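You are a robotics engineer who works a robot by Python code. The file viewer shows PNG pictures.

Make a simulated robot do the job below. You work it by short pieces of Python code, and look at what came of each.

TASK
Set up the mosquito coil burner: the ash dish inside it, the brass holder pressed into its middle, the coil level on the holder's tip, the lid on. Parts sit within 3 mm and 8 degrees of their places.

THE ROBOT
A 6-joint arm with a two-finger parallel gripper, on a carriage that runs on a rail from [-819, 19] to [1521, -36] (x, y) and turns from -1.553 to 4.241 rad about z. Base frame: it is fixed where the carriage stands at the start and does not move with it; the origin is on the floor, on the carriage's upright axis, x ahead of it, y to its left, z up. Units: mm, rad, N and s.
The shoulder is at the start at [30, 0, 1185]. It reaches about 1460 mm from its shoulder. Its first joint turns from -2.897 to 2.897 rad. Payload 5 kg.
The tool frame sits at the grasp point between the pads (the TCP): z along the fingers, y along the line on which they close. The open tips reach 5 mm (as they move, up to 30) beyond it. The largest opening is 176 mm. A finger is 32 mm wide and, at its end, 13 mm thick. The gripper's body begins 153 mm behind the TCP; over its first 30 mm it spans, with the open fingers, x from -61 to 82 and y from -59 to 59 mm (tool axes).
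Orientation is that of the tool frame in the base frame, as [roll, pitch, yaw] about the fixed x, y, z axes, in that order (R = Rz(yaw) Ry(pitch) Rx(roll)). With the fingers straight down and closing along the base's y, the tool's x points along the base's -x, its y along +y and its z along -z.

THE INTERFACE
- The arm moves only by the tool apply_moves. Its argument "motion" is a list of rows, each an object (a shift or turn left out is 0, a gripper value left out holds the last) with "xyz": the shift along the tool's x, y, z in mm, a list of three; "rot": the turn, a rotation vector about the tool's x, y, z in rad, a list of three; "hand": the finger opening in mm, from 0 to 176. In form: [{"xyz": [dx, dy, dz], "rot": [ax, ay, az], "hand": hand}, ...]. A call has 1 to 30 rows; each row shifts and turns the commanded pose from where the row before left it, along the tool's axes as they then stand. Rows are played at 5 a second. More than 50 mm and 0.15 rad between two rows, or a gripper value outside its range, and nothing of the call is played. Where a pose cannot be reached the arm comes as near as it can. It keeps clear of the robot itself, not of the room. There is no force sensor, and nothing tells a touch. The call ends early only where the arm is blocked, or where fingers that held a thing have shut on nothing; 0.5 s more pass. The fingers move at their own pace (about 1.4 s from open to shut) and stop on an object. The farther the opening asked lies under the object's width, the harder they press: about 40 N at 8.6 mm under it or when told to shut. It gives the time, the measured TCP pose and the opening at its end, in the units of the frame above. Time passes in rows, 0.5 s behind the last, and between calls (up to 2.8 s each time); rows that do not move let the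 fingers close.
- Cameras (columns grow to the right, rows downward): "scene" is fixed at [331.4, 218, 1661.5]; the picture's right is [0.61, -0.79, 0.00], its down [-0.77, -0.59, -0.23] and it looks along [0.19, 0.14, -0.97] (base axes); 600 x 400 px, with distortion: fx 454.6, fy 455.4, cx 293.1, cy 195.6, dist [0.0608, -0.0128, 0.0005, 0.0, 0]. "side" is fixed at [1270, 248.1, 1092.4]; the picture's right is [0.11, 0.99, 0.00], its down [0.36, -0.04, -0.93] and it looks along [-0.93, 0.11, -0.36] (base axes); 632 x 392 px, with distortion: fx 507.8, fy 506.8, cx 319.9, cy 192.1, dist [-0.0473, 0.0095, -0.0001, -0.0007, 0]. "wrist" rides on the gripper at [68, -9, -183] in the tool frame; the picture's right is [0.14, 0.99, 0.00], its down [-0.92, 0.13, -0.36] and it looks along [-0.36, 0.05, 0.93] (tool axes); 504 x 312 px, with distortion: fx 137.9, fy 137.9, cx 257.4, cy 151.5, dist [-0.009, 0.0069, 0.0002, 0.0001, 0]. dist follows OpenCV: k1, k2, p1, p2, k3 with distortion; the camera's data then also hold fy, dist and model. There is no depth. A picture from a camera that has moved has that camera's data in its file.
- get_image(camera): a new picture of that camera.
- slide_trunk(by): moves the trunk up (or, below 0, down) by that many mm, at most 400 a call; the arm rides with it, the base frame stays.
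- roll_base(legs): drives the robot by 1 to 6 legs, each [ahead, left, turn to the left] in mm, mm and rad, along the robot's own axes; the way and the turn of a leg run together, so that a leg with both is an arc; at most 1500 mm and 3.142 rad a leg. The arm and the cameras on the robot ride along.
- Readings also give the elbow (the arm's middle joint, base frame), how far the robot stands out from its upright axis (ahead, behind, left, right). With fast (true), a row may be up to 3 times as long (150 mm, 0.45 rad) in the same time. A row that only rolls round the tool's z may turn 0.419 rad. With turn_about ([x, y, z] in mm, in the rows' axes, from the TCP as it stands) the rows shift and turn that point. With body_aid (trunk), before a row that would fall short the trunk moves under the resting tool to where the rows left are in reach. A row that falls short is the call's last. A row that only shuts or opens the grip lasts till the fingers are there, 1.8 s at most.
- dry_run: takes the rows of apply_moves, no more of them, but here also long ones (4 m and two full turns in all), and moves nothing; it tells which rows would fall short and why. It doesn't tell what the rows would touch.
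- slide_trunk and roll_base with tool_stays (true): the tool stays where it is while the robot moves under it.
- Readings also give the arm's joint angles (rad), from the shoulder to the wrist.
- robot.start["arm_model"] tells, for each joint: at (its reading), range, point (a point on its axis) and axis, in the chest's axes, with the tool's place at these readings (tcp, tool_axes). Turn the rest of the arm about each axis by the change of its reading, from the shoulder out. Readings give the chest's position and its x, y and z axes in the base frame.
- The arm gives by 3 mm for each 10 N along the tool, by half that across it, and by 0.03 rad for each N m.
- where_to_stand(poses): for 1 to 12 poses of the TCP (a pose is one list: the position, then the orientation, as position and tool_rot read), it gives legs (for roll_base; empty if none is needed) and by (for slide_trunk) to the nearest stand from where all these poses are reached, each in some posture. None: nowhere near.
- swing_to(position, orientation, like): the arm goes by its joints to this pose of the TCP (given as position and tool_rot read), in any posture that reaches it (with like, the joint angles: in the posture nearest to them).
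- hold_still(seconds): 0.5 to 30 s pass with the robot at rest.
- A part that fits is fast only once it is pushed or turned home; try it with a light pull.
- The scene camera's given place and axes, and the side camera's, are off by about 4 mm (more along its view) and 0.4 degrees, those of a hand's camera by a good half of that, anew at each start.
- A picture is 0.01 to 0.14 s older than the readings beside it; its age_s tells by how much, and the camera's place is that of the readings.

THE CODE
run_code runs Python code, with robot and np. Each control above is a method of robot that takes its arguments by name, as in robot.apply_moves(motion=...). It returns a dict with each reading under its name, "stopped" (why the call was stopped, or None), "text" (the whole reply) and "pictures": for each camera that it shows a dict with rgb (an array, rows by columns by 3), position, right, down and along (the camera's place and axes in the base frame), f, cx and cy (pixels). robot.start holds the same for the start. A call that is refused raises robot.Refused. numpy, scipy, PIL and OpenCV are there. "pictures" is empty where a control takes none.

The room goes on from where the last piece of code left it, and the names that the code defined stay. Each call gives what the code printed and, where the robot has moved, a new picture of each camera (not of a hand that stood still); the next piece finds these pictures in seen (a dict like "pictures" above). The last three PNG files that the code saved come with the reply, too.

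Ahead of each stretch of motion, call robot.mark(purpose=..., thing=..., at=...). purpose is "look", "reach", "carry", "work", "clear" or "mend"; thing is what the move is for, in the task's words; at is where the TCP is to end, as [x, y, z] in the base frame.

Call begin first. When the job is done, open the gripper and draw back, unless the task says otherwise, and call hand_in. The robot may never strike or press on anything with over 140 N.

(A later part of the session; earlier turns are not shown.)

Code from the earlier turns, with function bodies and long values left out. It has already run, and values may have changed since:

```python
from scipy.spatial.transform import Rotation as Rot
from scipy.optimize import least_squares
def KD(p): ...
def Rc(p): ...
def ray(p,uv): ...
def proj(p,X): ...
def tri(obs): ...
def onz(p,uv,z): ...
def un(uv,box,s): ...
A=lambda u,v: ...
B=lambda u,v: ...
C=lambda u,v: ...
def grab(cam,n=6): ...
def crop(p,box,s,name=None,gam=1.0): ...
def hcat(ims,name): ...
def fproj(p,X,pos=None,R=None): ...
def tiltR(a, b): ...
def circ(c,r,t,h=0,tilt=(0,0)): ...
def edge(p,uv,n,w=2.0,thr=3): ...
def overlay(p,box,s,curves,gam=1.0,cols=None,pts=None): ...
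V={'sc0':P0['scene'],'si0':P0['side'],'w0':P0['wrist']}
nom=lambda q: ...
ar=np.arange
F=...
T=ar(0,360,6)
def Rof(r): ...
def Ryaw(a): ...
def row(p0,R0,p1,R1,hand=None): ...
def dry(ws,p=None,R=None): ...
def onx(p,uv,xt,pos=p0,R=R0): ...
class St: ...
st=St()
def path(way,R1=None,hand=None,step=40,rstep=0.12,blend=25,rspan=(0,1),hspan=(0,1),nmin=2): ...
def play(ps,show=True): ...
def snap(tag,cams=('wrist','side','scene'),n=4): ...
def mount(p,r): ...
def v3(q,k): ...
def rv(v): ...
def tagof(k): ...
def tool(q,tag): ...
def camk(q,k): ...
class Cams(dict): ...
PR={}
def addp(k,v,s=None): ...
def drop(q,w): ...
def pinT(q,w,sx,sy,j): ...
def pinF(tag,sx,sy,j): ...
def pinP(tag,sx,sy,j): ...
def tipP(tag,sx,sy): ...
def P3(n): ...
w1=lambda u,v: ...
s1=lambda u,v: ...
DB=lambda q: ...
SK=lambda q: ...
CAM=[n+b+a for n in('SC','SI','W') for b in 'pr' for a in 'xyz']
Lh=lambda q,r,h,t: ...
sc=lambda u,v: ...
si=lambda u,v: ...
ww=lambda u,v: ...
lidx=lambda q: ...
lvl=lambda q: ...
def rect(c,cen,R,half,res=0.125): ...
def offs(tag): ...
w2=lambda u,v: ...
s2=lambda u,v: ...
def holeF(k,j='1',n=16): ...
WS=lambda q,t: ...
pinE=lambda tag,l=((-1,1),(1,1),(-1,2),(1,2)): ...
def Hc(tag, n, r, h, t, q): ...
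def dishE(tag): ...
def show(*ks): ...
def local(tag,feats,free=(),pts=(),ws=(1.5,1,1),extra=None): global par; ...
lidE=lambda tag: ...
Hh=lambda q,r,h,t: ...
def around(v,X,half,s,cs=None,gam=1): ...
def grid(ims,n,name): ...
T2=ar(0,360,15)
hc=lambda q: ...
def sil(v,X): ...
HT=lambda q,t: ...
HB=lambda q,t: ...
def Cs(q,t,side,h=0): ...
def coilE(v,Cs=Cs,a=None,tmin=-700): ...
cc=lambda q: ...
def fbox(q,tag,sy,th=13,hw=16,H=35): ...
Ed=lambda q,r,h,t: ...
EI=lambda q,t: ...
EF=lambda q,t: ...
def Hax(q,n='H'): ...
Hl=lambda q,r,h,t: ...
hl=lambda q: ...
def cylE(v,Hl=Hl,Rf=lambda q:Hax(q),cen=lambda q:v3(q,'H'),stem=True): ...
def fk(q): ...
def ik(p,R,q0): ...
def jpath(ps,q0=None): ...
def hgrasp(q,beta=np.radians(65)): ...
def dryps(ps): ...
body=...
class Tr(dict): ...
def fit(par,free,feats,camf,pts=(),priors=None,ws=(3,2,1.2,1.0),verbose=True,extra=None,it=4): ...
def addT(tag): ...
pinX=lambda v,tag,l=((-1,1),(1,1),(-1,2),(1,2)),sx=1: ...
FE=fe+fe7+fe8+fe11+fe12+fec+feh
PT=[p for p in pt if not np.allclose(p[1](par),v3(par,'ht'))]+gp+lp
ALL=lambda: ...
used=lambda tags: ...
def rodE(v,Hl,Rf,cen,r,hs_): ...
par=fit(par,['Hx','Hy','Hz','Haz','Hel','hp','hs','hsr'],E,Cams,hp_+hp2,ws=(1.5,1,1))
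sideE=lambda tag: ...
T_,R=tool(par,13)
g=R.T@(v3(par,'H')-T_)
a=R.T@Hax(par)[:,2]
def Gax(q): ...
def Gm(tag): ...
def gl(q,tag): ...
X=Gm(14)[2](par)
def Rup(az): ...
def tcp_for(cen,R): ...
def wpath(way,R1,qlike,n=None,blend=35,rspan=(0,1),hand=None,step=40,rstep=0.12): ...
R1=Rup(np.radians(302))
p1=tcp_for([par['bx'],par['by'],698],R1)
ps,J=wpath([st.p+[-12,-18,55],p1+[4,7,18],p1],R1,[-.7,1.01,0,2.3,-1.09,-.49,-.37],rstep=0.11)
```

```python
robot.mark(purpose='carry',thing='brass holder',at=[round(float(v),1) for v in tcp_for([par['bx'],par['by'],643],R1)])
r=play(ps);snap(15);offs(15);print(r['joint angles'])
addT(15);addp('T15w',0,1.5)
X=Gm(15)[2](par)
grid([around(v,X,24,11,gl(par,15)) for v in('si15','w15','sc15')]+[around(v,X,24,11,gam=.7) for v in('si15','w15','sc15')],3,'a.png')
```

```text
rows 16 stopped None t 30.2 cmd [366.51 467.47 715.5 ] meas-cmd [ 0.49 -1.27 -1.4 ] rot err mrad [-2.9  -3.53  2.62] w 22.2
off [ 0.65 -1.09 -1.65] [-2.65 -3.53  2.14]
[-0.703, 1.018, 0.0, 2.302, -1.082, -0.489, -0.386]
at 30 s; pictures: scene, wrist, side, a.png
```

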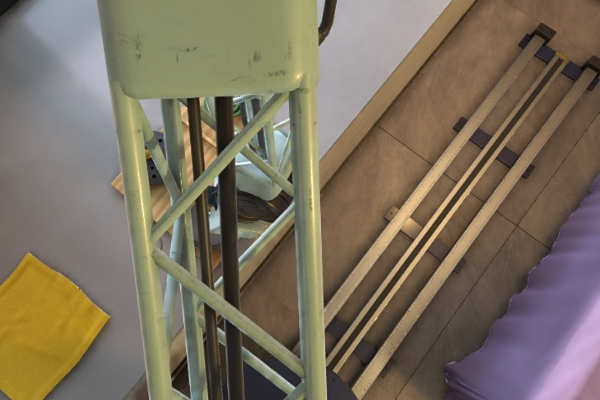

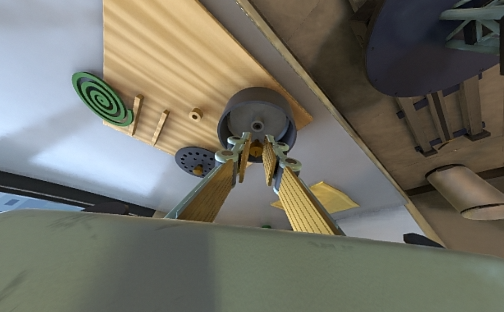

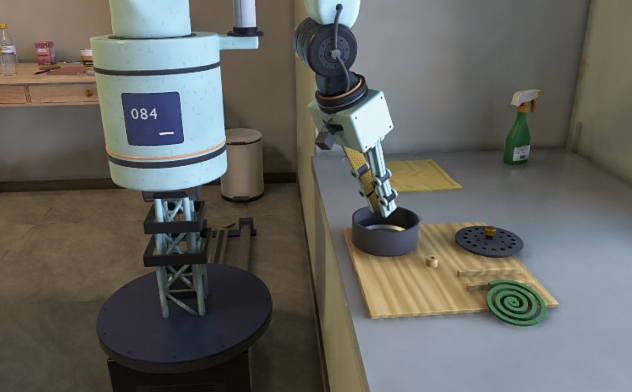

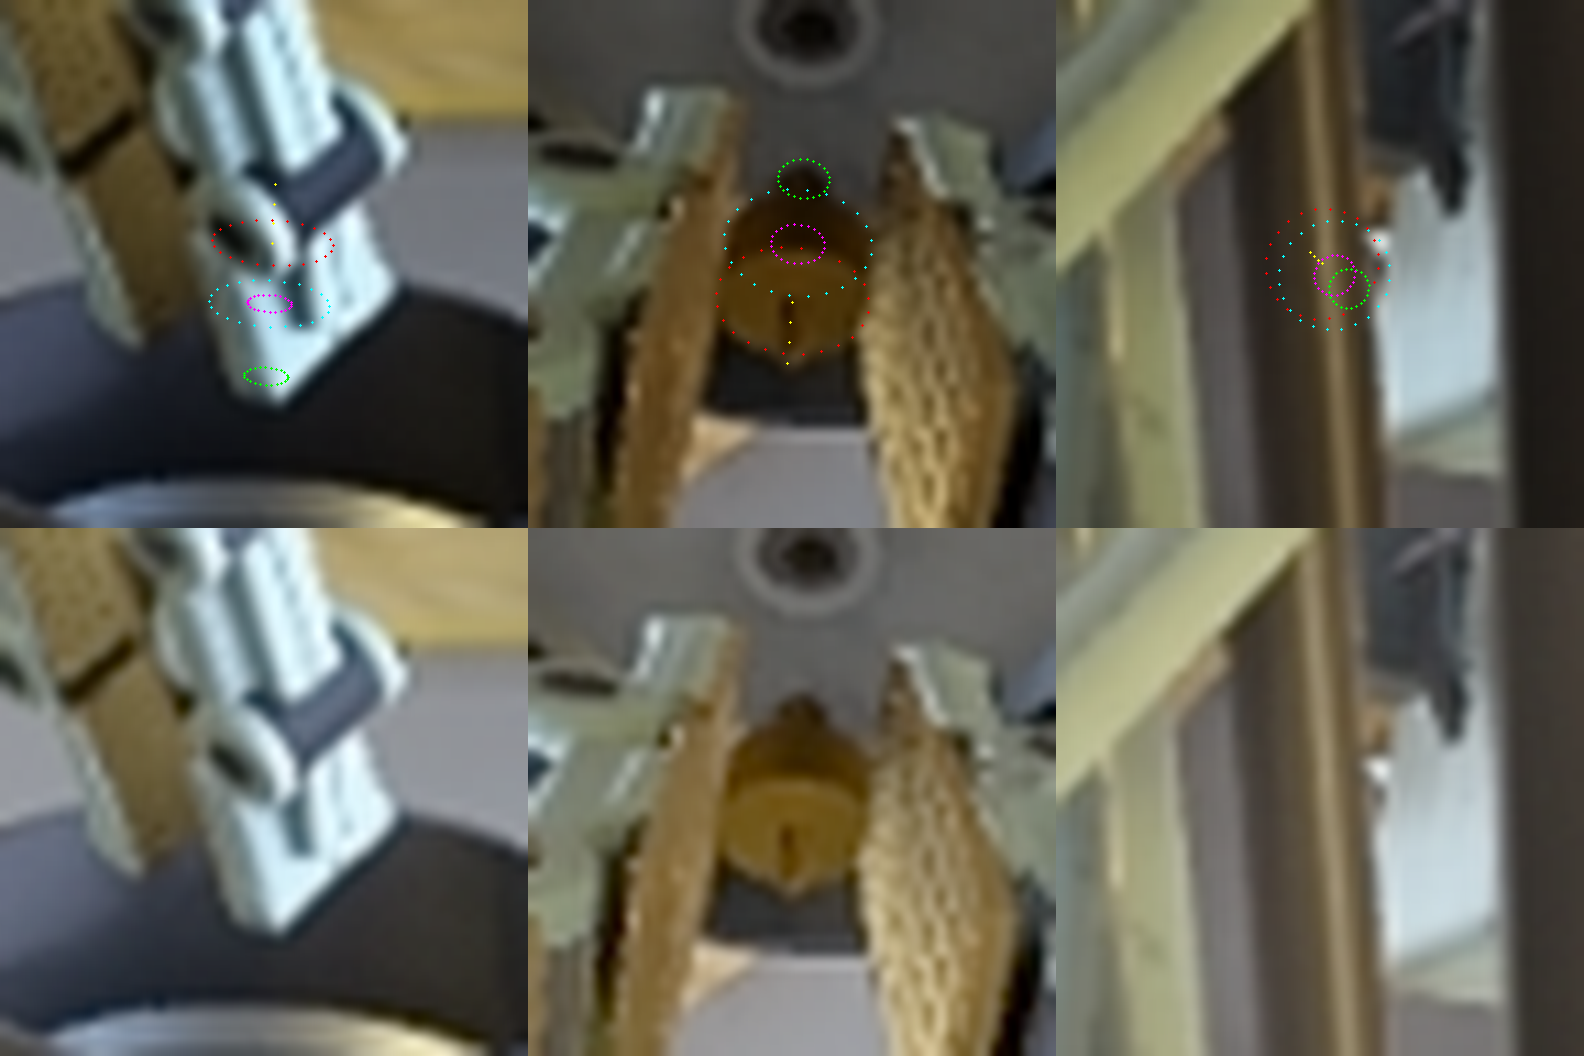

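```python
def burnE(tag,lo=200,hi=390):
    w=f'w{tag}';return [(w,F['bi'],ar(lo+20,hi-20,6)),(w,F['bb'],ar(lo+45,hi-30,6))]
fe13=pinX('sc13',13)+pinX('si13',13)+sideE(13);fe14=pinX('sc14',14)+pinX('si14',14)+sideE(14)
fe15=pinX('si15',15)+burnE(15)+[('w15',EI,ar(0,360,30)),('w15',WS,ar(0,360,40))]+coilE('w15')
def gE(v,tag,part=None):
    E=cylE(v,*Gm(tag))
    return E if part is None else [E[i] for i in part]
def visible(E,keep): return [(v,f,np.array([x for x in t if keep(v,f(par,np.array([x]))[0])])) for v,f,t in E]
def unocc(tag):
    T_,R=tool(par,tag);w=V[f'w{tag}']['w'];zt=par['gtz']-drop(par,w)
    def keep(v,X):
        o=camk(par,v)['position'];d=(o-X)/np.linalg.norm(o-X);L=(X+np.linspace(0,190,191)[:,None]*d-T_)@R
        ay=np.abs(L[:,1]);th=np.where(L[:,2]>zt-30,16,31)
        up=np.clip((-66-L[:,2])/88,0,1);y0=w/2*(1-up)+28*up
        return not np.any((np.abs(L[:,0])<19)&(ay>y0-1.5)&(ay<y0+th)&(L[:,2]<zt+2)&(L[:,2]>-153))
    return keep
feG=visible(gE('w13',13),unocc(13))+visible(gE('w14',14),unocc(14))+visible(gE('w15',15),unocc(15))+visible(gE('si14',14,[0]),unocc(14))+visible(gE('si13',13,[0]),unocc(13))
ptG=[]
FE2=FE+fe13+fe14+fe15+feG
for k in('Gx','Gz'): PR[k]=(par[k],.5)
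PR['Gy']=(0,.3);PR['Gp']=(np.radians(25),.01);PR['Gq']=(0,.005)
par=fit(par,used((0,1,2,3,4,7,8,11,12,13,14,15)),FE2,Cams,PT,PR,ws=(1.5,1.1,1),extra=lvl,verbose=False,it=3)
show('bx','by','bz','bzs','Ex','Ey','Ez','zb','bRi','gtz','T15px','T15py','T15pz','T15rx','T15ry','T15rz',*CAM[12:]);show('Gx','Gy','Gz','Gp','Gq')
print(fit.rms[len(FE):len(FE2)])
def stem(tag): return Gm(tag)[0](par,0,-6-par['hs'],0)[0]
print('stem-socket',stem(15)-SK(par),'axis',Gm(15)[1](par)[:,2]*1000)
cs=[F['bo'](par,T),F['bi'](par,T),EI(par,T2),F['si'](par,T2),F['bb'](par,T)]+gl(par,15)
hcat([overlay(camk(par,'w15'),(210,80,305,175),9,cs,gam=.7),around('si15',tool(par,15)[0]+[0,0,10],36,9,[pinF(15,1,sy,j)(par,T2) for sy in(-1,1) for j in(1,2)]+fbox(par,15,1)[:1]+fbox(par,15,-1)[:1])],'a.png')
```

```text
bx=357.98, by=481.78, bz=669.71, bzs=635.26, Ex=358.38, Ey=482.50, Ez=634.76, zb=613.31, bRi=63.78, gtz=28.22, T15px=-0.5844, T15py=-0.2289, T15pz=0.7447, T15rx=0.0002791, T15ry=-0.0004337, T15rz=-2.34e-05, Wpx=-0.02664, Wpy=0.4918, Wpz=0.2585, Wrx=0.00209, Wry=-0.002451, Wrz=-0.0004329 | sd [0.207, 0.184, 0.29, 0.362, 0.226, 0.207, 0.341, 0.75, 0.067, 0.447, 0.278, 0.273, 0.233, 0.001, 0.001, 0.001, 0.191, 0.138, 0.359, 0.001, 0.0, 0.001]
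Gx=-8.10, Gy=-0.0615, Gz=22.61, Gp=0.4323, Gq=-0.0002022 | sd [0.151, 0.135, 0.3, 0.008, 0.005]
[1.2, 1.4, 1.0, 1.3, 0.4, 0.4, 0.3, 0.5, 0.5, 1.2, 0.6, 0.7, 0.5, 1.2, 0.7, 0.5, 0.5, 0.3, 0.3, 0.5, 0.4, 0.7, 1.6, 0.9, 0.7, 0.6, 1.1, 0.7, 0.6, 0.7, 1.0, 0.5, 0.6, 0.5, 0.6, 0.4, 1.3, 0.8, None, None, 1.5, 1.2, None, None, 1.4, 1.4, None, None, 0.8, 1.3]
stem-socket [-0.23 -1.3  41.67] axis [  -1.63   -0.96 1000.  ]
at 30 s; pictures: a.png
```

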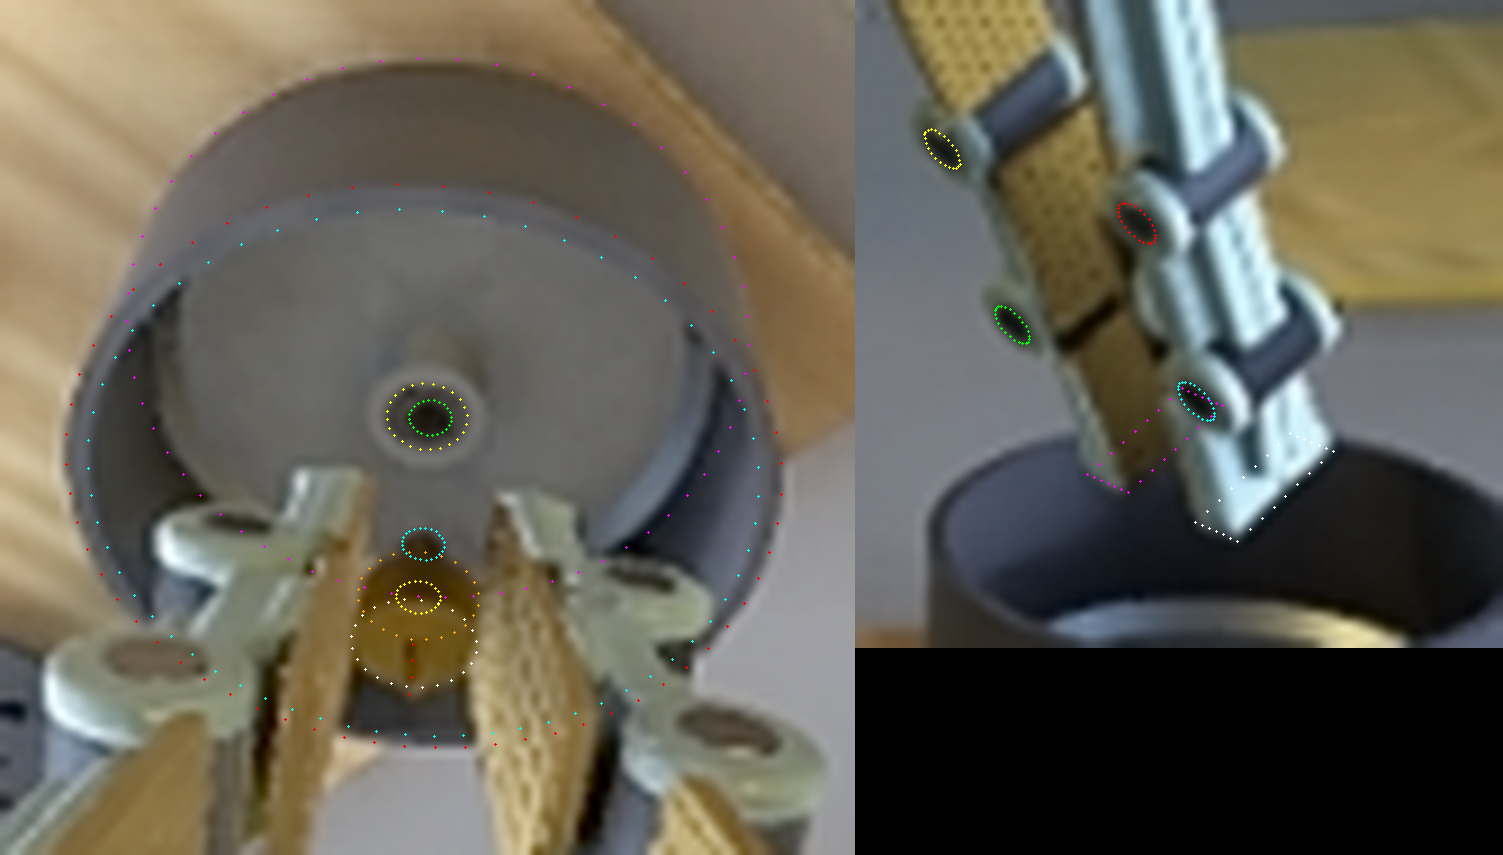

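```python
b=st.p+[0.2,1.2,0]
r=play([(b+[0,0,-d],st.R,None) for d in(5,15,25,32,36.5,38.5)]);snap(16);offs(16)
def loc2(tag,pins=((-1,1),(1,1),(-1,2)),free=()):
    local(tag,pinX(f'si{tag}',tag,pins)+burnE(tag)+[(f'w{tag}',WS,ar(0,360,40))]+coilE(f'w{tag}')+(visible(gE(f'w{tag}',tag,[0]),unocc(tag)) if free else []),free)
    print('stem-socket',stem(tag)-SK(par),'axis',Gm(tag)[1](par)[:,2]*1000)
    cs=[F['bo'](par,T),F['bi'](par,T),EI(par,T2),F['si'](par,T2),F['bb'](par,T)]+gl(par,tag)
    hcat([overlay(camk(par,f'w{tag}'),(200,80,315,175),6,cs,gam=.7),overlay(camk(par,f'w{tag}'),(243,130,271,165),16,cs,gam=.5),crop(V[f'w{tag}'],(243,130,271,165),16,gam=.5)],'a.png')
loc2(16)
```

```text
rows 6 stopped None t 31.6 cmd [366.71 468.67 677.  ] meas-cmd [-0.71 -1.67  0.3 ] rot err mrad [-4.6  -4.58  0.62] w 22.2
off [ 0.04 -0.93 -1.01] [-2.63 -3.85  1.81]
T16px=-0.12±0.11, T16py=0.01±0.11, T16pz=0.09±0.18, T16rx=-0.0004±0.0007, T16ry=-0.0003±0.0007, T16rz=-0.0001±0.0005, T16w=-0.96±0.56
rms [0.8, 1.1, 0.7, 1.2, 0.7, 0.8, 0.5, 0.4]
tool [366.63 467.76 676.08] [ 457.45 -255.65 2092.34]
stem-socket [-0.16  0.28  3.14] axis [  -1.82   -0.28 1000.  ]
at 32 s; pictures: scene, wrist, side, a.png
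```

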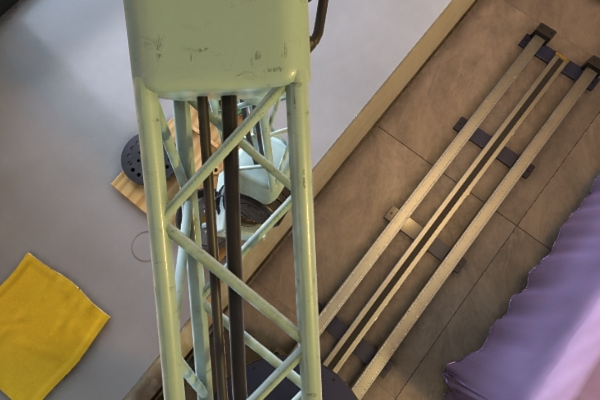

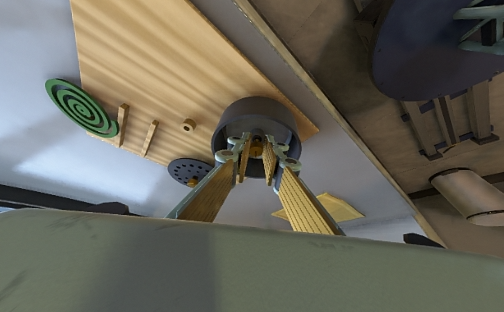

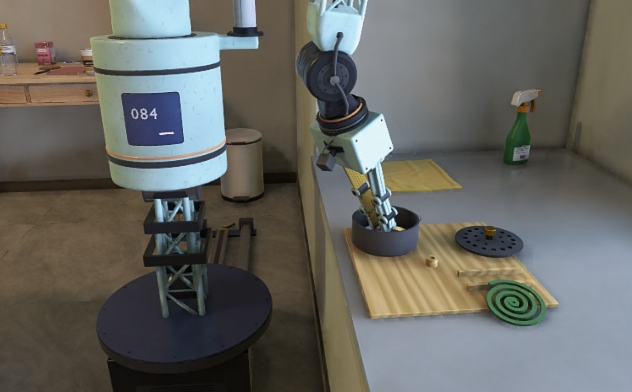

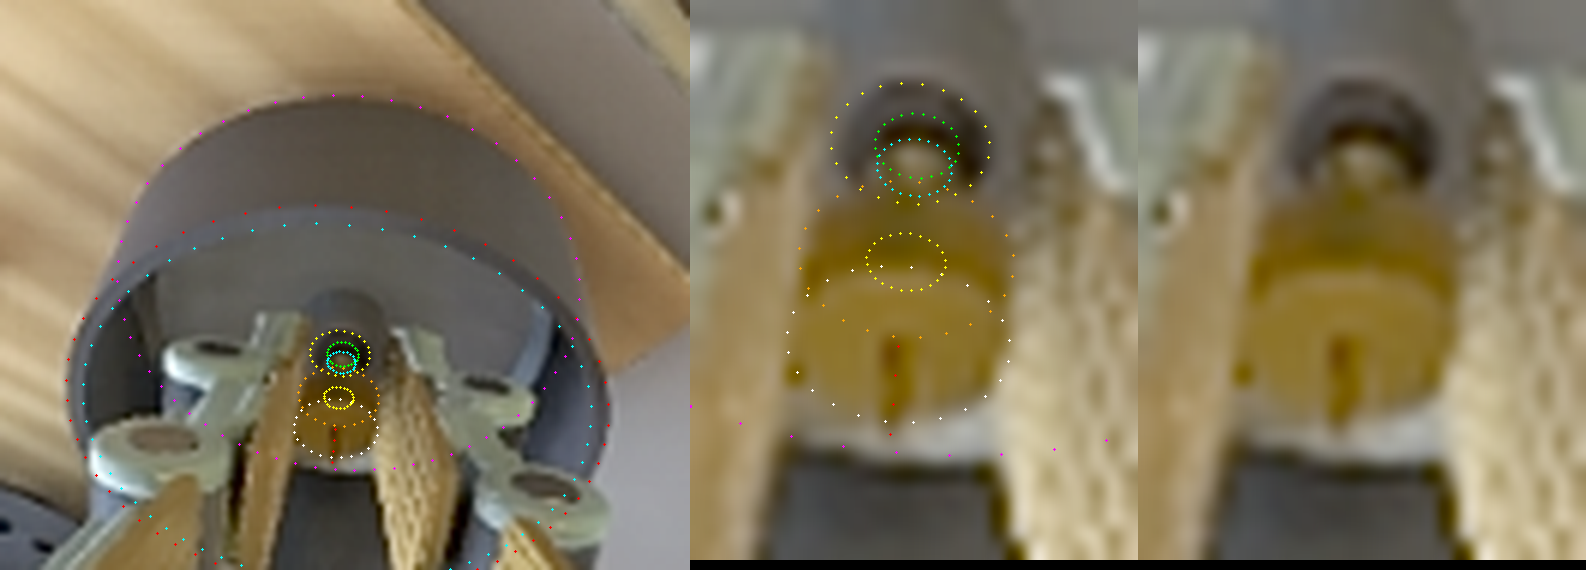

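```python
robot.mark(purpose='work',thing='brass holder',at=[366.7,467.5,659])
b=st.p+[0.1,-0.2,0]
r=play([(b+[0,0,-d],st.R,None) for d in(1.5,3.5,6,9,11.5,13)]);snap(17);offs(17)
loc2(17,((-1,1),(1,1)))
```

```text
rows 6 stopped None t 33.1 cmd [366.81 468.47 664.  ] meas-cmd [ 0.89 -1.07  1.2 ] rot err mrad [-5.77 -0.83  2.38] w 22.2
off [ 1.13 -0.98  0.44] [-5.23 -1.37  2.43]
T17px=-0.79±0.10, T17py=-0.09±0.11, T17pz=0.31±0.18, T17rx=0.0007±0.0007, T17ry=-0.0016±0.0007, T17rz=0.0002±0.0005, T17w=-0.80±0.65
rms [0.7, 1.3, 0.9, 0.4, 0.7, 0.6, 0.5]
tool [367.15 467.39 664.75] [ 457.99 -253.24 2092.96]
stem-socket [ 0.3  -0.14 -8.19] axis [  -0.64    1.19 1000.  ]
at 33 s; pictures: scene, wrist, side, a.png
```

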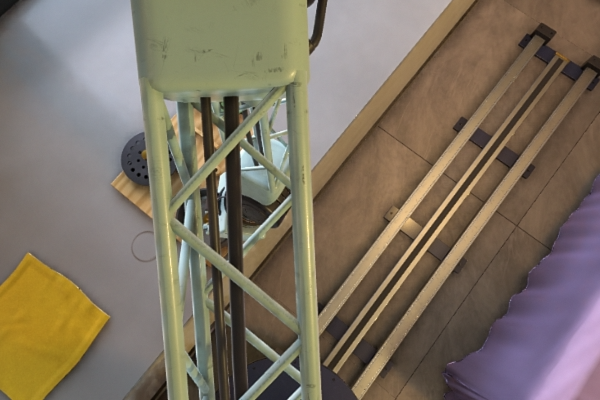

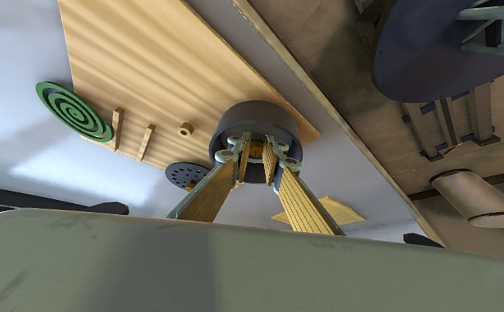

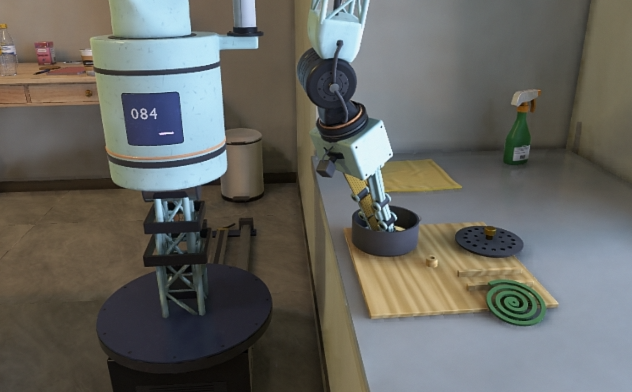

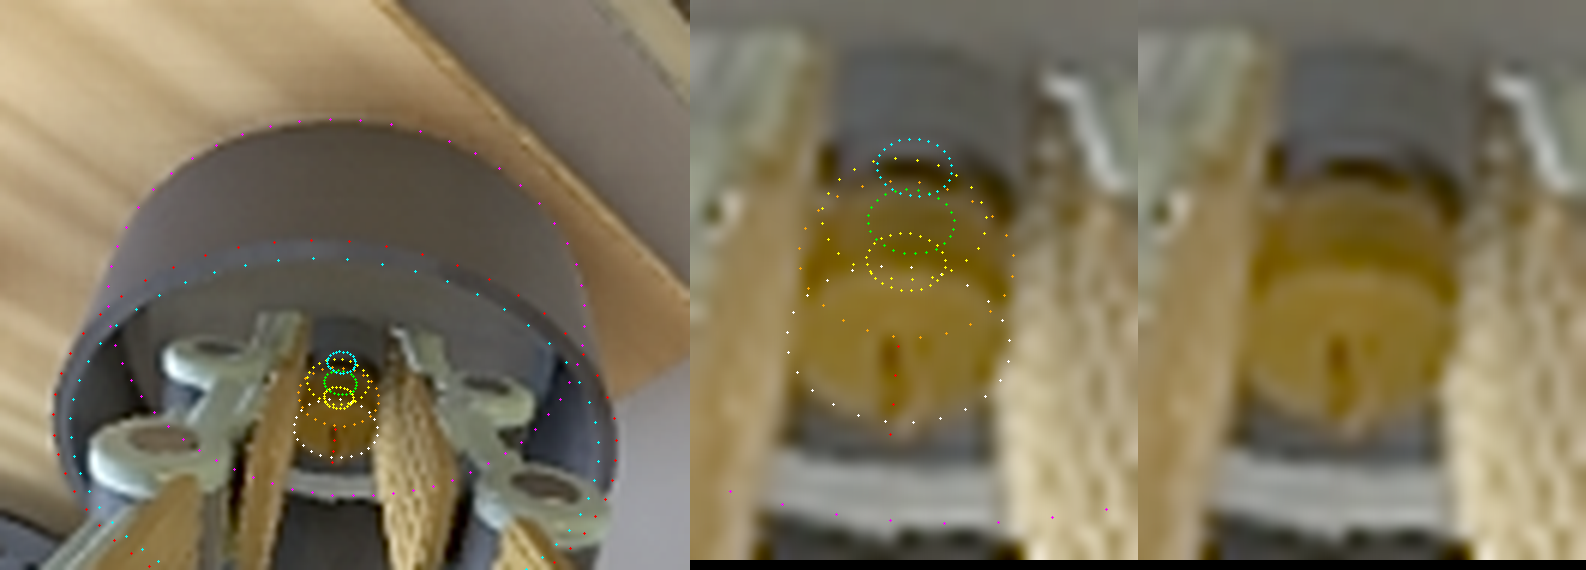

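```python
b=st.p.copy()
r=play([(b+[0,0,-d],st.R,12 if d>1 else None) for d in(1.5,3.5,5.5,7.5,9.5,11)]);snap(18);offs(18)
loc2(18,((-1,1),(1,1)))
```

```text
rows 6 stopped None t 34.5 cmd [366.81 468.47 653.  ] meas-cmd [-0.71 -1.07  6.4 ] rot err mrad [ 8.89 11.54  5.69] w 22.2
off [-0.21 -0.91  6.97] [ 9.4  11.02  5.73]
T18px=0.83±0.10, T18py=-0.38±0.12, T18pz=-0.43±0.18, T18rx=-0.0025±0.0007, T18ry=-0.0003±0.0007, T18rz=-0.0011±0.0005, T18w=-0.77±0.71
rms [1.3, 1.3, 0.9, 0.7, 0.8, 0.7, 0.5]
tool [367.43 467.18 659.55] [ 479.41 -256.93 2090.6 ]
stem-socket [  0.03   0.05 -13.11] axis [ 13.06 -10.2  999.86]
at 35 s; pictures: scene, wrist, side, a.png
```

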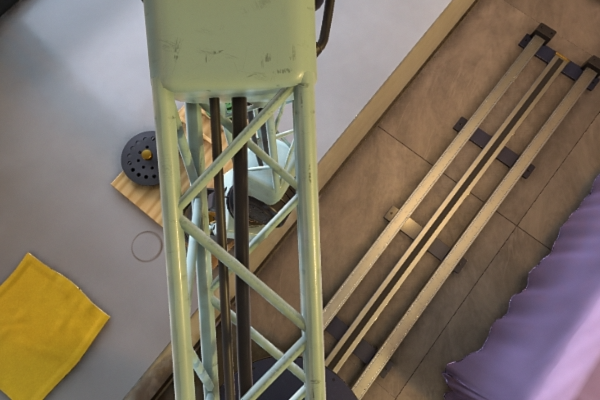

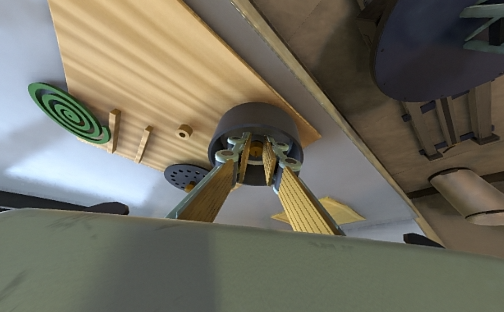

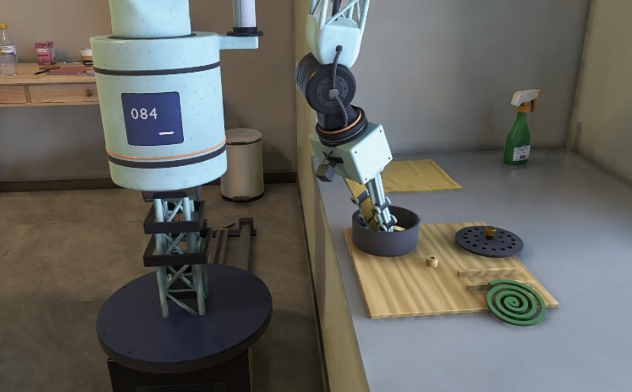

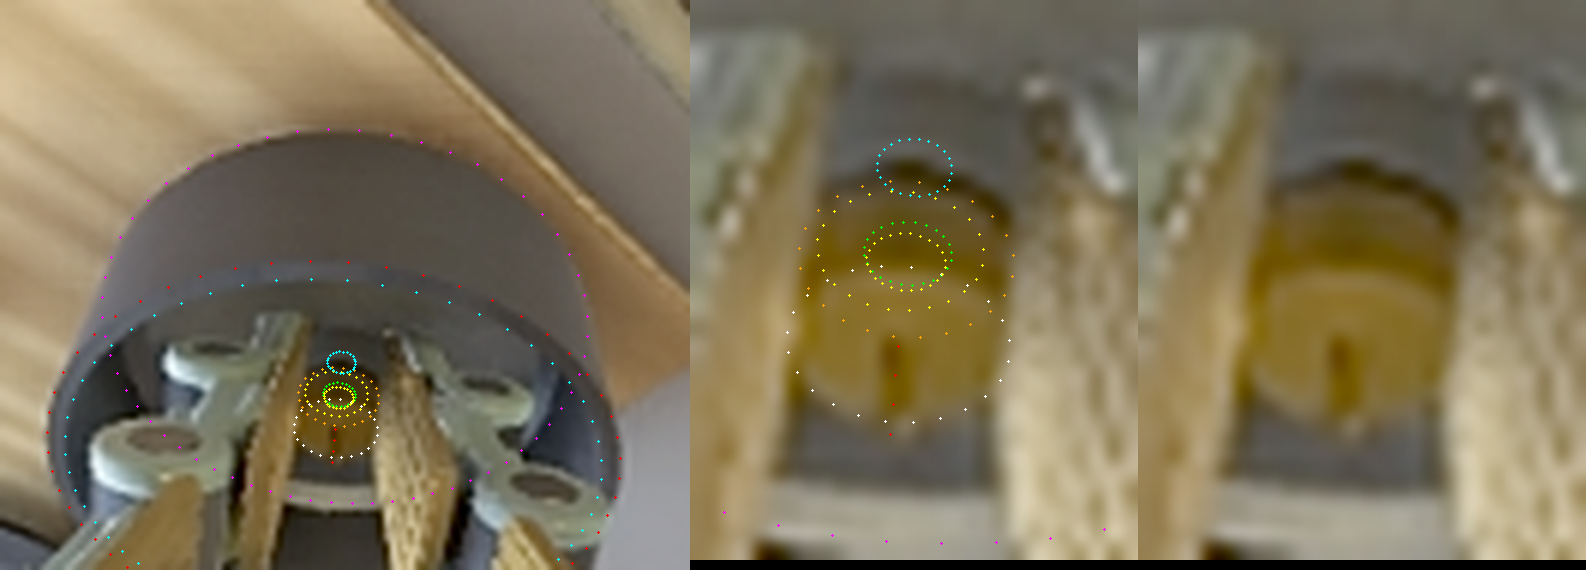

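```python
b=st.p.copy();R_=st.R.copy();Z=lambda z:np.array([b[0],b[1],z])
r=play([(Z(657),R_,None),(Z(660),R_,None),(Z(660),R_,27),(Z(662),R_,None),(Z(663.6),R_,None),(Z(663.6),R_,12)]);snap(19);offs(19)
Gold={k:par[k] for k in('Gx','Gy','Gz','Gp')}
def holderNow(tag,pins=((-1,1),(1,1))):
    global par
    local(tag,pinX(f'si{tag}',tag,pins)+burnE(tag)+[(f'w{tag}',WS,ar(0,360,40))]+coilE(f'w{tag}'))
    par.setdefault('Kz',642.5)
    E=visible(cylE(f'w{tag}',Kl,lambda q:np.eye(3),Kc)[:1],unocc(tag))
    par=fit(par,['Kz'],E,Cams,ws=(1.5,1,1))
    cs=[Kl(par,par['hr'],6,T2),Kl(par,par['hr'],-6,T2),Kl(par,0,6+par['hp'],0),Ed(par,12.7,0,T2)]
    return [overlay(camk(par,f'w{tag}'),(243,130,271,165),14,cs,gam=.5),crop(V[f'w{tag}'],(243,130,271,165),14,gam=.5)]
Kc=lambda q:np.array([q['bx'],q['by'],q['Kz']]);Kl=lambda q,r,h,t:circ(Kc(q),r,t,h)
grid(holderNow(18)+holderNow(19),4,'a.png')
```

```text
rows 6 stopped None t 36.5 cmd [366.81 468.47 663.6 ] meas-cmd [-0.81  0.63 -0.5 ] rot err mrad [ 2.3  -2.4   1.77] w 22.2
off [ 0.03  0.86 -0.88] [ 3.85 -2.25  0.84]
T18px=0.83±0.10, T18py=-0.38±0.12, T18pz=-0.43±0.18, T18rx=-0.0025±0.0007, T18ry=-0.0003±0.0007, T18rz=-0.0011±0.0005, T18w=-0.77±0.71
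rms [1.3, 1.3, 0.9, 0.7, 0.8, 0.7, 0.5]
tool [367.43 467.18 659.55] [ 479.41 -256.93 2090.6 ]
Kz=642.54±0.23
rms [1.0]
T19px=-0.25±0.10, T19py=-0.11±0.11, T19pz=0.05±0.17, T19rx=-0.0005±0.0007, T19ry=-0.0007±0.0007, T19rz=0.0011±0.0005, T19w=-0.73±0.70
rms [1.1, 0.7, 0.8, 0.9, 0.8, 0.6, 0.4]
tool [366.59 469.23 662.77] [ 462.62 -261.72 2091.94]
Kz=641.56±0.26
rms [1.1]
at 37 s; pictures: scene, wrist, side, a.png
```

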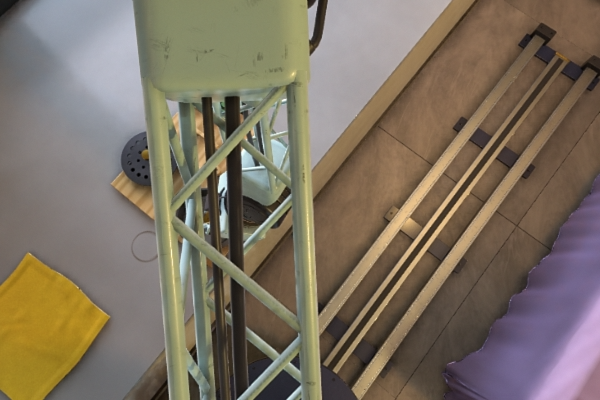

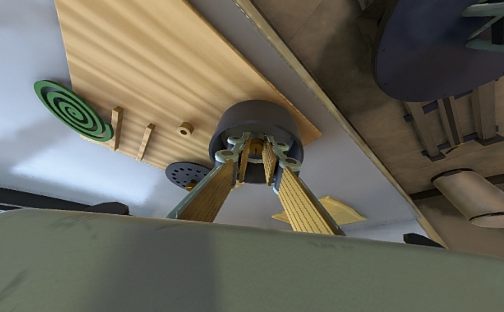

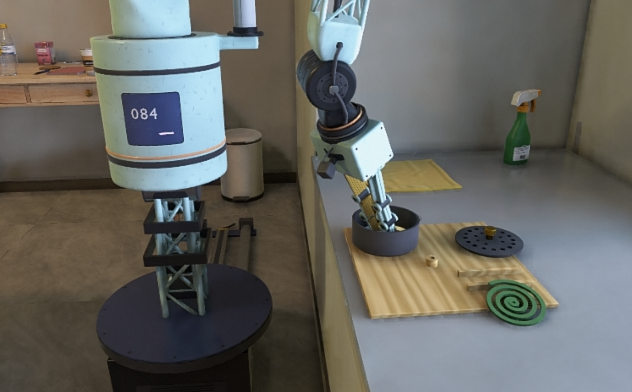

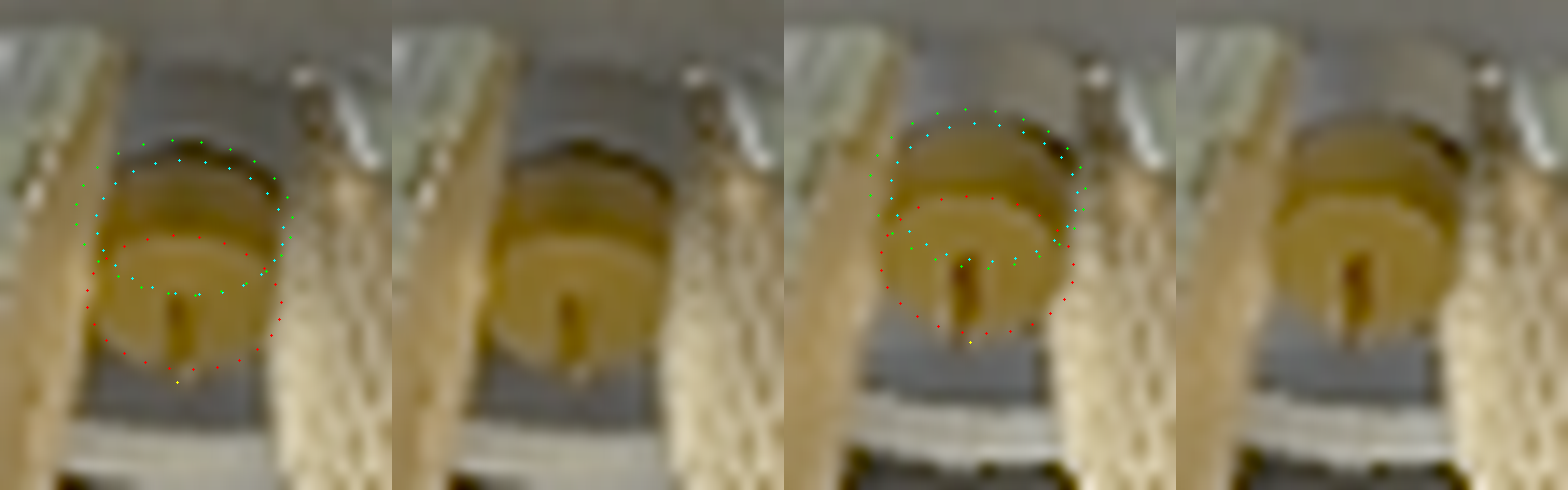

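```python
r=play([(Z(z),R_,None) for z in(661.5,658.5,655.5,653.5)]);snap(20);offs(20)
grid(holderNow(19)+holderNow(20),4,'a.png')
```

```text
rows 4 stopped None t 37.8 cmd [366.81 468.47 653.5 ] meas-cmd [-0.81  1.33  9.6 ] rot err mrad [20.04  1.33  2.73] w 22.2
off [-0.13  1.75  8.66] [20.34  1.38  1.96]
T19px=-0.25±0.10, T19py=-0.11±0.11, T19pz=0.05±0.17, T19rx=-0.0005±0.0007, T19ry=-0.0007±0.0007, T19rz=0.0011±0.0005, T19w=-0.73±0.70
rms [1.1, 0.7, 0.8, 0.9, 0.8, 0.6, 0.4]
tool [366.59 469.23 662.77] [ 462.62 -261.72 2091.94]
Kz=641.32±0.26
rms [1.2]
T20px=-0.16±0.10, T20py=-1.59±0.11, T20pz=-0.01±0.17, T20rx=-0.0003±0.0007, T20ry=-0.0004±0.0007, T20rz=0.0011±0.0005, T20w=-0.95±0.64
rms [1.0, 0.8, 1.0, 0.9, 0.9, 0.6, 0.4]
tool [366.52 468.62 662.15] [ 476.92 -276.79 2091.19]
Kz=641.23±0.25
rms [1.2]
at 38 s; pictures: scene, wrist, side, a.png
```

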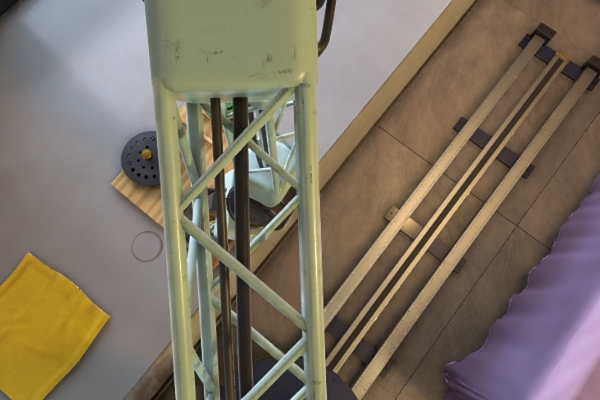

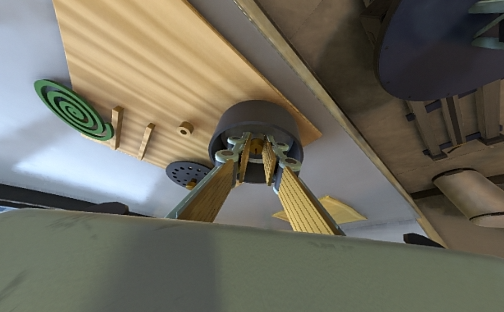

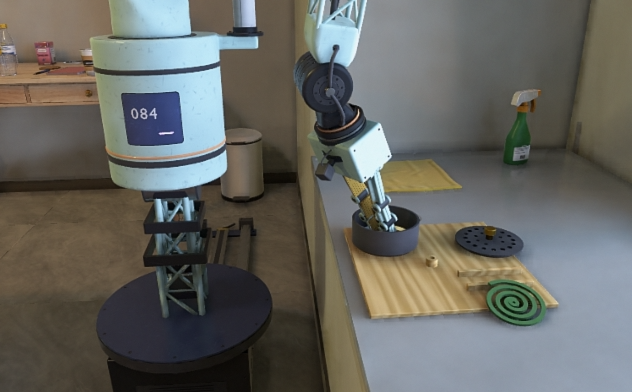

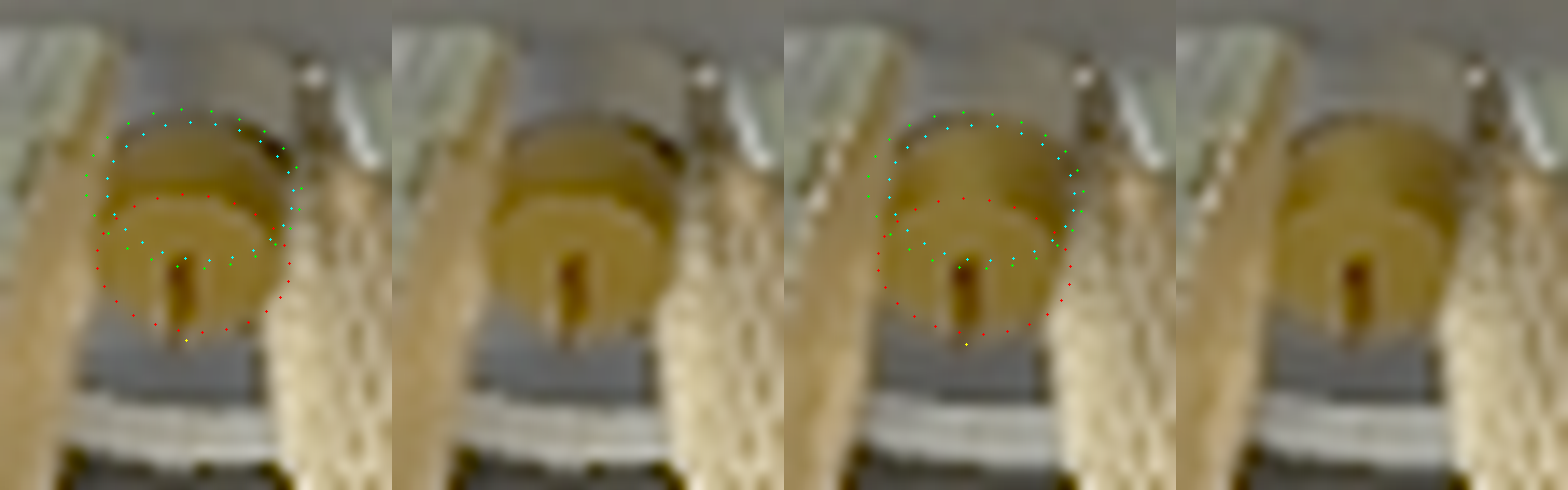

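```python
r=play([(Z(z),R_,None) for z in(657,661,664,666)]);snap(21);offs(21)
grid(holderNow(20)+holderNow(21),4,'a.png')
q=fit(par,['bz','by'],[('si21',F['bo'],np.r_[ar(90,130,8),ar(240,260,8)]),('si21',lambda q,t:circ((q['bx'],q['by'],q['bz']-(par['bz']-par['z0'])),q['bRo'],t),ar(-90,60,8))],Cams,ws=(2,1))
q=fit(par,['bz','by'],[('si19',F['bo'],np.r_[ar(90,130,8),ar(240,260,8)]),('si19',lambda q,t:circ((q['bx'],q['by'],q['bz']-(par['bz']-par['z0'])),q['bRo'],t),ar(-90,60,8))],Cams,ws=(2,1))
hcat([crop(V[v],(345,190,430,265),8,gam=.7) for v in('si20','si21')],'b.png')
```

```text
rows 4 stopped None t 39.0 cmd [366.81 468.47 666.  ] meas-cmd [-0.61 -0.57 -1.5 ] rot err mrad [ 0.6  -3.47 -0.23] w 22.2
off [-0.32 -0.22 -2.35] [ 1.86 -4.81 -0.52]
T20px=-0.16±0.10, T20py=-1.59±0.11, T20pz=-0.01±0.17, T20rx=-0.0003±0.0007, T20ry=-0.0004±0.0007, T20rz=0.0011±0.0005, T20w=-0.95±0.64
rms [1.0, 0.8, 1.0, 0.9, 0.9, 0.6, 0.4]
tool [366.52 468.62 662.15] [ 476.92 -276.79 2091.19]
Kz=641.19±0.26
rms [1.3]
T21px=-0.42±0.10, T21py=0.55±0.12, T21pz=-0.17±0.19, T21rx=-0.0009±0.0007, T21ry=0.0001±0.0007, T21rz=-0.0038±0.0005, T21w=0.07±0.79
rms [1.6, 1.5, 1.0, 0.6, 0.8, 0.6, 0.4]
tool [366.08 468.8  663.49] [ 457.98 -261.35 2086.47]
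Kz=642.78±0.25
rms [1.2]
bz=668.57±0.22, by=480.98±0.28
rms [1.2, 1.4]
bz=668.75±0.21, by=482.77±0.28
rms [1.1, 1.4]
at 39 s; pictures: scene, wrist, side, a.png, b.png
```

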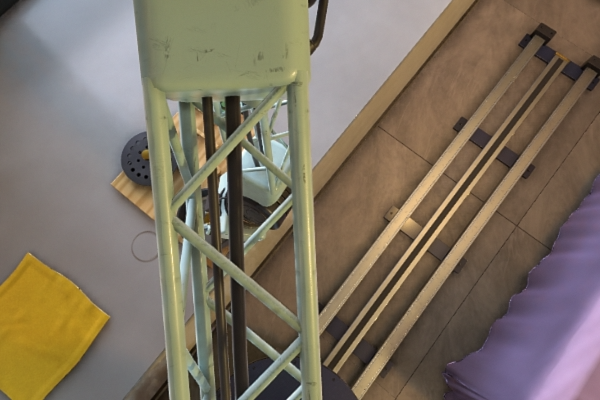

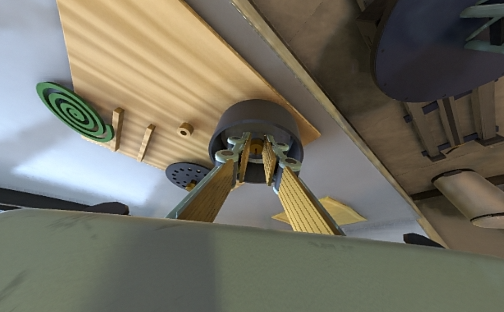

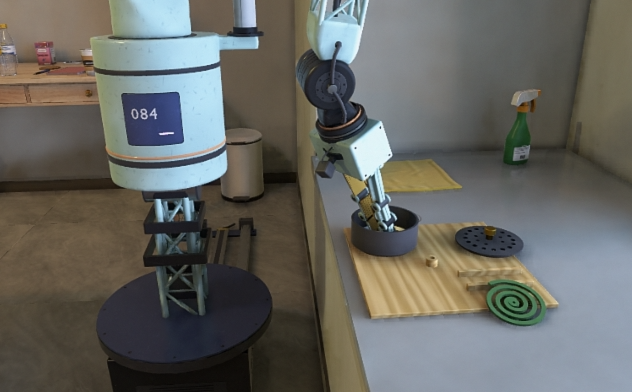

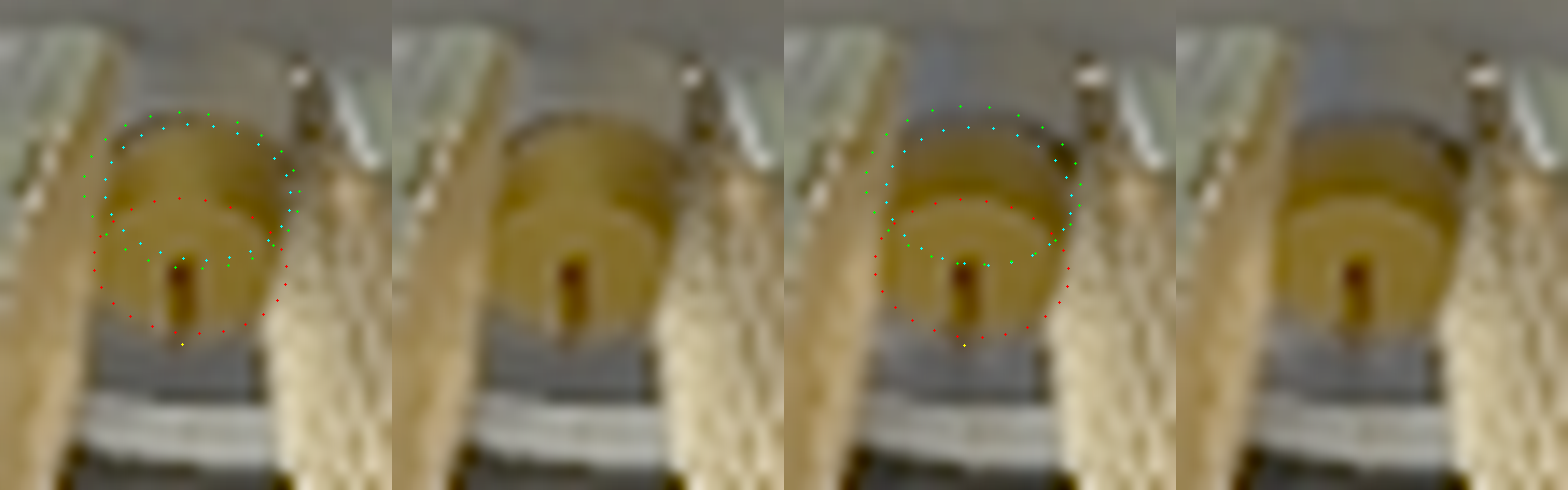

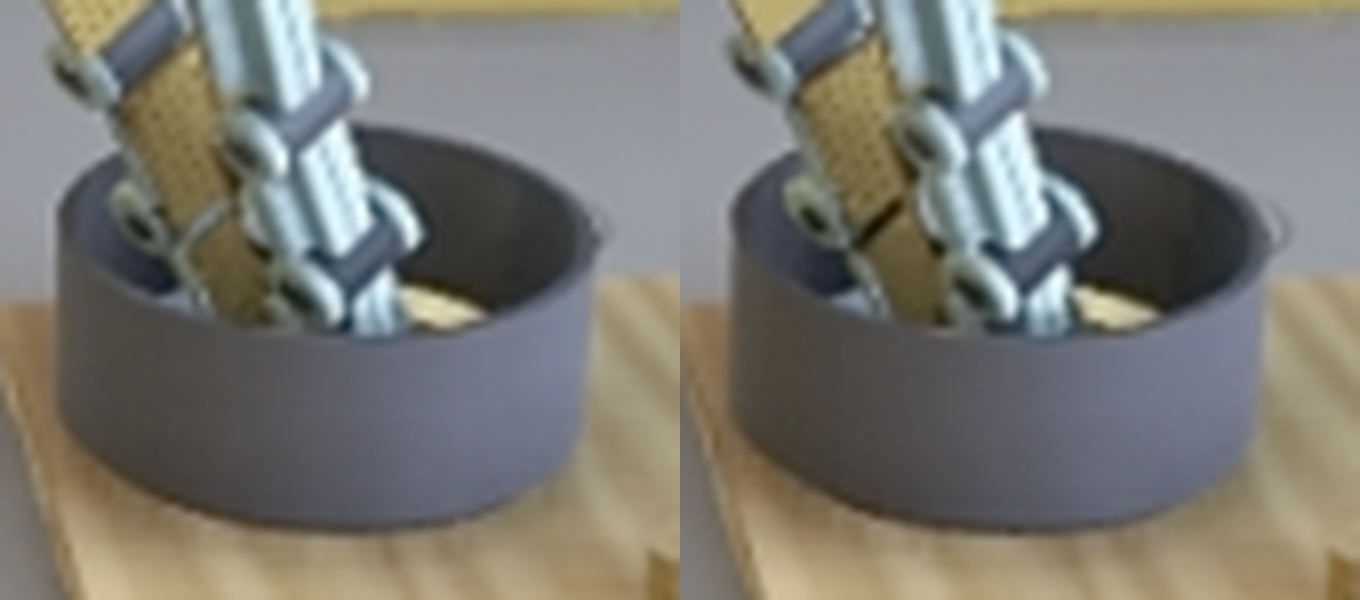

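```python
hB=par['bz']-par['z0'];hS=par['bz']-par['bzs']
Bc=lambda q,r,h,t:circ(v3(q,'B'),r,t,h,(q['Ba'],q['Bb']))
BO=lambda q,t:Bc(q,q['bRo'],0,t);BI=lambda q,t:Bc(q,q['bRi'],0,t);BB=lambda q,t:Bc(q,q['bRo'],-hB,t)
def boardE(v,sides=(('c1','c2'),('c2','c3'),('c3','c4'),('c4','c1')),t=ar(.05,1,.05)):
    return [(v,(lambda q,t,a=a,b=b:v3(q,a)+np.atleast_1d(t)[:,None]*(v3(q,b)-v3(q,a))),t) for a,b in sides]
for tag in(16,17,18,19,20,21):
    w=f'w{tag}';s=f'si{tag}'
    par.update(Bx=par['bx'],By=par['by'],Bz=par['bz'],Ba=0,Bb=0,Kh=-hS+6 if tag>17 else (-hS+6+17.6 if tag==16 else -hS+12.3))
    ks=addT(tag)
    E=pinX(s,tag,((-1,1),(1,1)))+[(w,WS,ar(0,360,40))]+coilE(w)+boardE(w,(('c2','c3'),),ar(.1,.95,.05))+[(w,BI,np.r_[ar(220,370,6),ar(110,135,5)]),(w,BB,ar(245,360,6)),(w,BO,np.r_[ar(110,135,5),ar(210,235,6),ar(8,35,6)]),(s,BO,np.r_[ar(90,150,8),ar(235,260,8)]),(s,BB,ar(-90,60,8))]
    E+=visible([(w,lambda q,t:Bc(q,q['hr'],q['Kh']+6,t),ar(0,360,20))],unocc(tag))
    par=fit(par,ks+['Bx','By','Bz','Ba','Bb','Kh'],E,Cams,(),PR,ws=(2,1.2,1),verbose=False)
    print(tag,tool(par,tag)[0]);show('Bx','By','Bz','Ba','Bb','Kh')
```

```text
16 [366.68 468.21 675.77]
Bx=358.02, By=482.26, Bz=669.25, Ba=0.005478, Bb=0.002746, Kh=-10.05 | sd [0.215, 0.167, 0.2, 0.003, 0.003, 0.275]
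17 [367.31 467.38 664.52]
Bx=358.21, By=481.79, Bz=669.49, Ba=0.005288, Bb=0.003094, Kh=-22.31 | sd [0.212, 0.154, 0.192, 0.003, 0.003, 0.271]
18 [367.39 467.52 659.25]
Bx=357.87, By=482.25, Bz=669.19, Ba=0.003763, Bb=-0.001555, Kh=-27.07 | sd [0.21, 0.16, 0.19, 0.003, 0.003, 0.255]
19 [366.55 469.53 662.58]
Bx=357.90, By=482.28, Bz=669.31, Ba=0.005308, Bb=-0.001348, Kh=-28.47 | sd [0.207, 0.151, 0.188, 0.003, 0.003, 0.289]
20 [366.89 470.57 661.11]
Bx=358.41, By=483.85, Bz=668.63, Ba=0.004493, Bb=0.002301, Kh=-28.58 | sd [0.216, 0.155, 0.192, 0.003, 0.003, 0.282]
21 [367.03 469.09 662.58]
Bx=358.95, By=481.73, Bz=668.90, Ba=0.002685, Bb=0.002897, Kh=-26.47 | sd [0.218, 0.155, 0.196, 0.003, 0.003, 0.292]
at 39 s; pictures: none, as the robot has not moved
```

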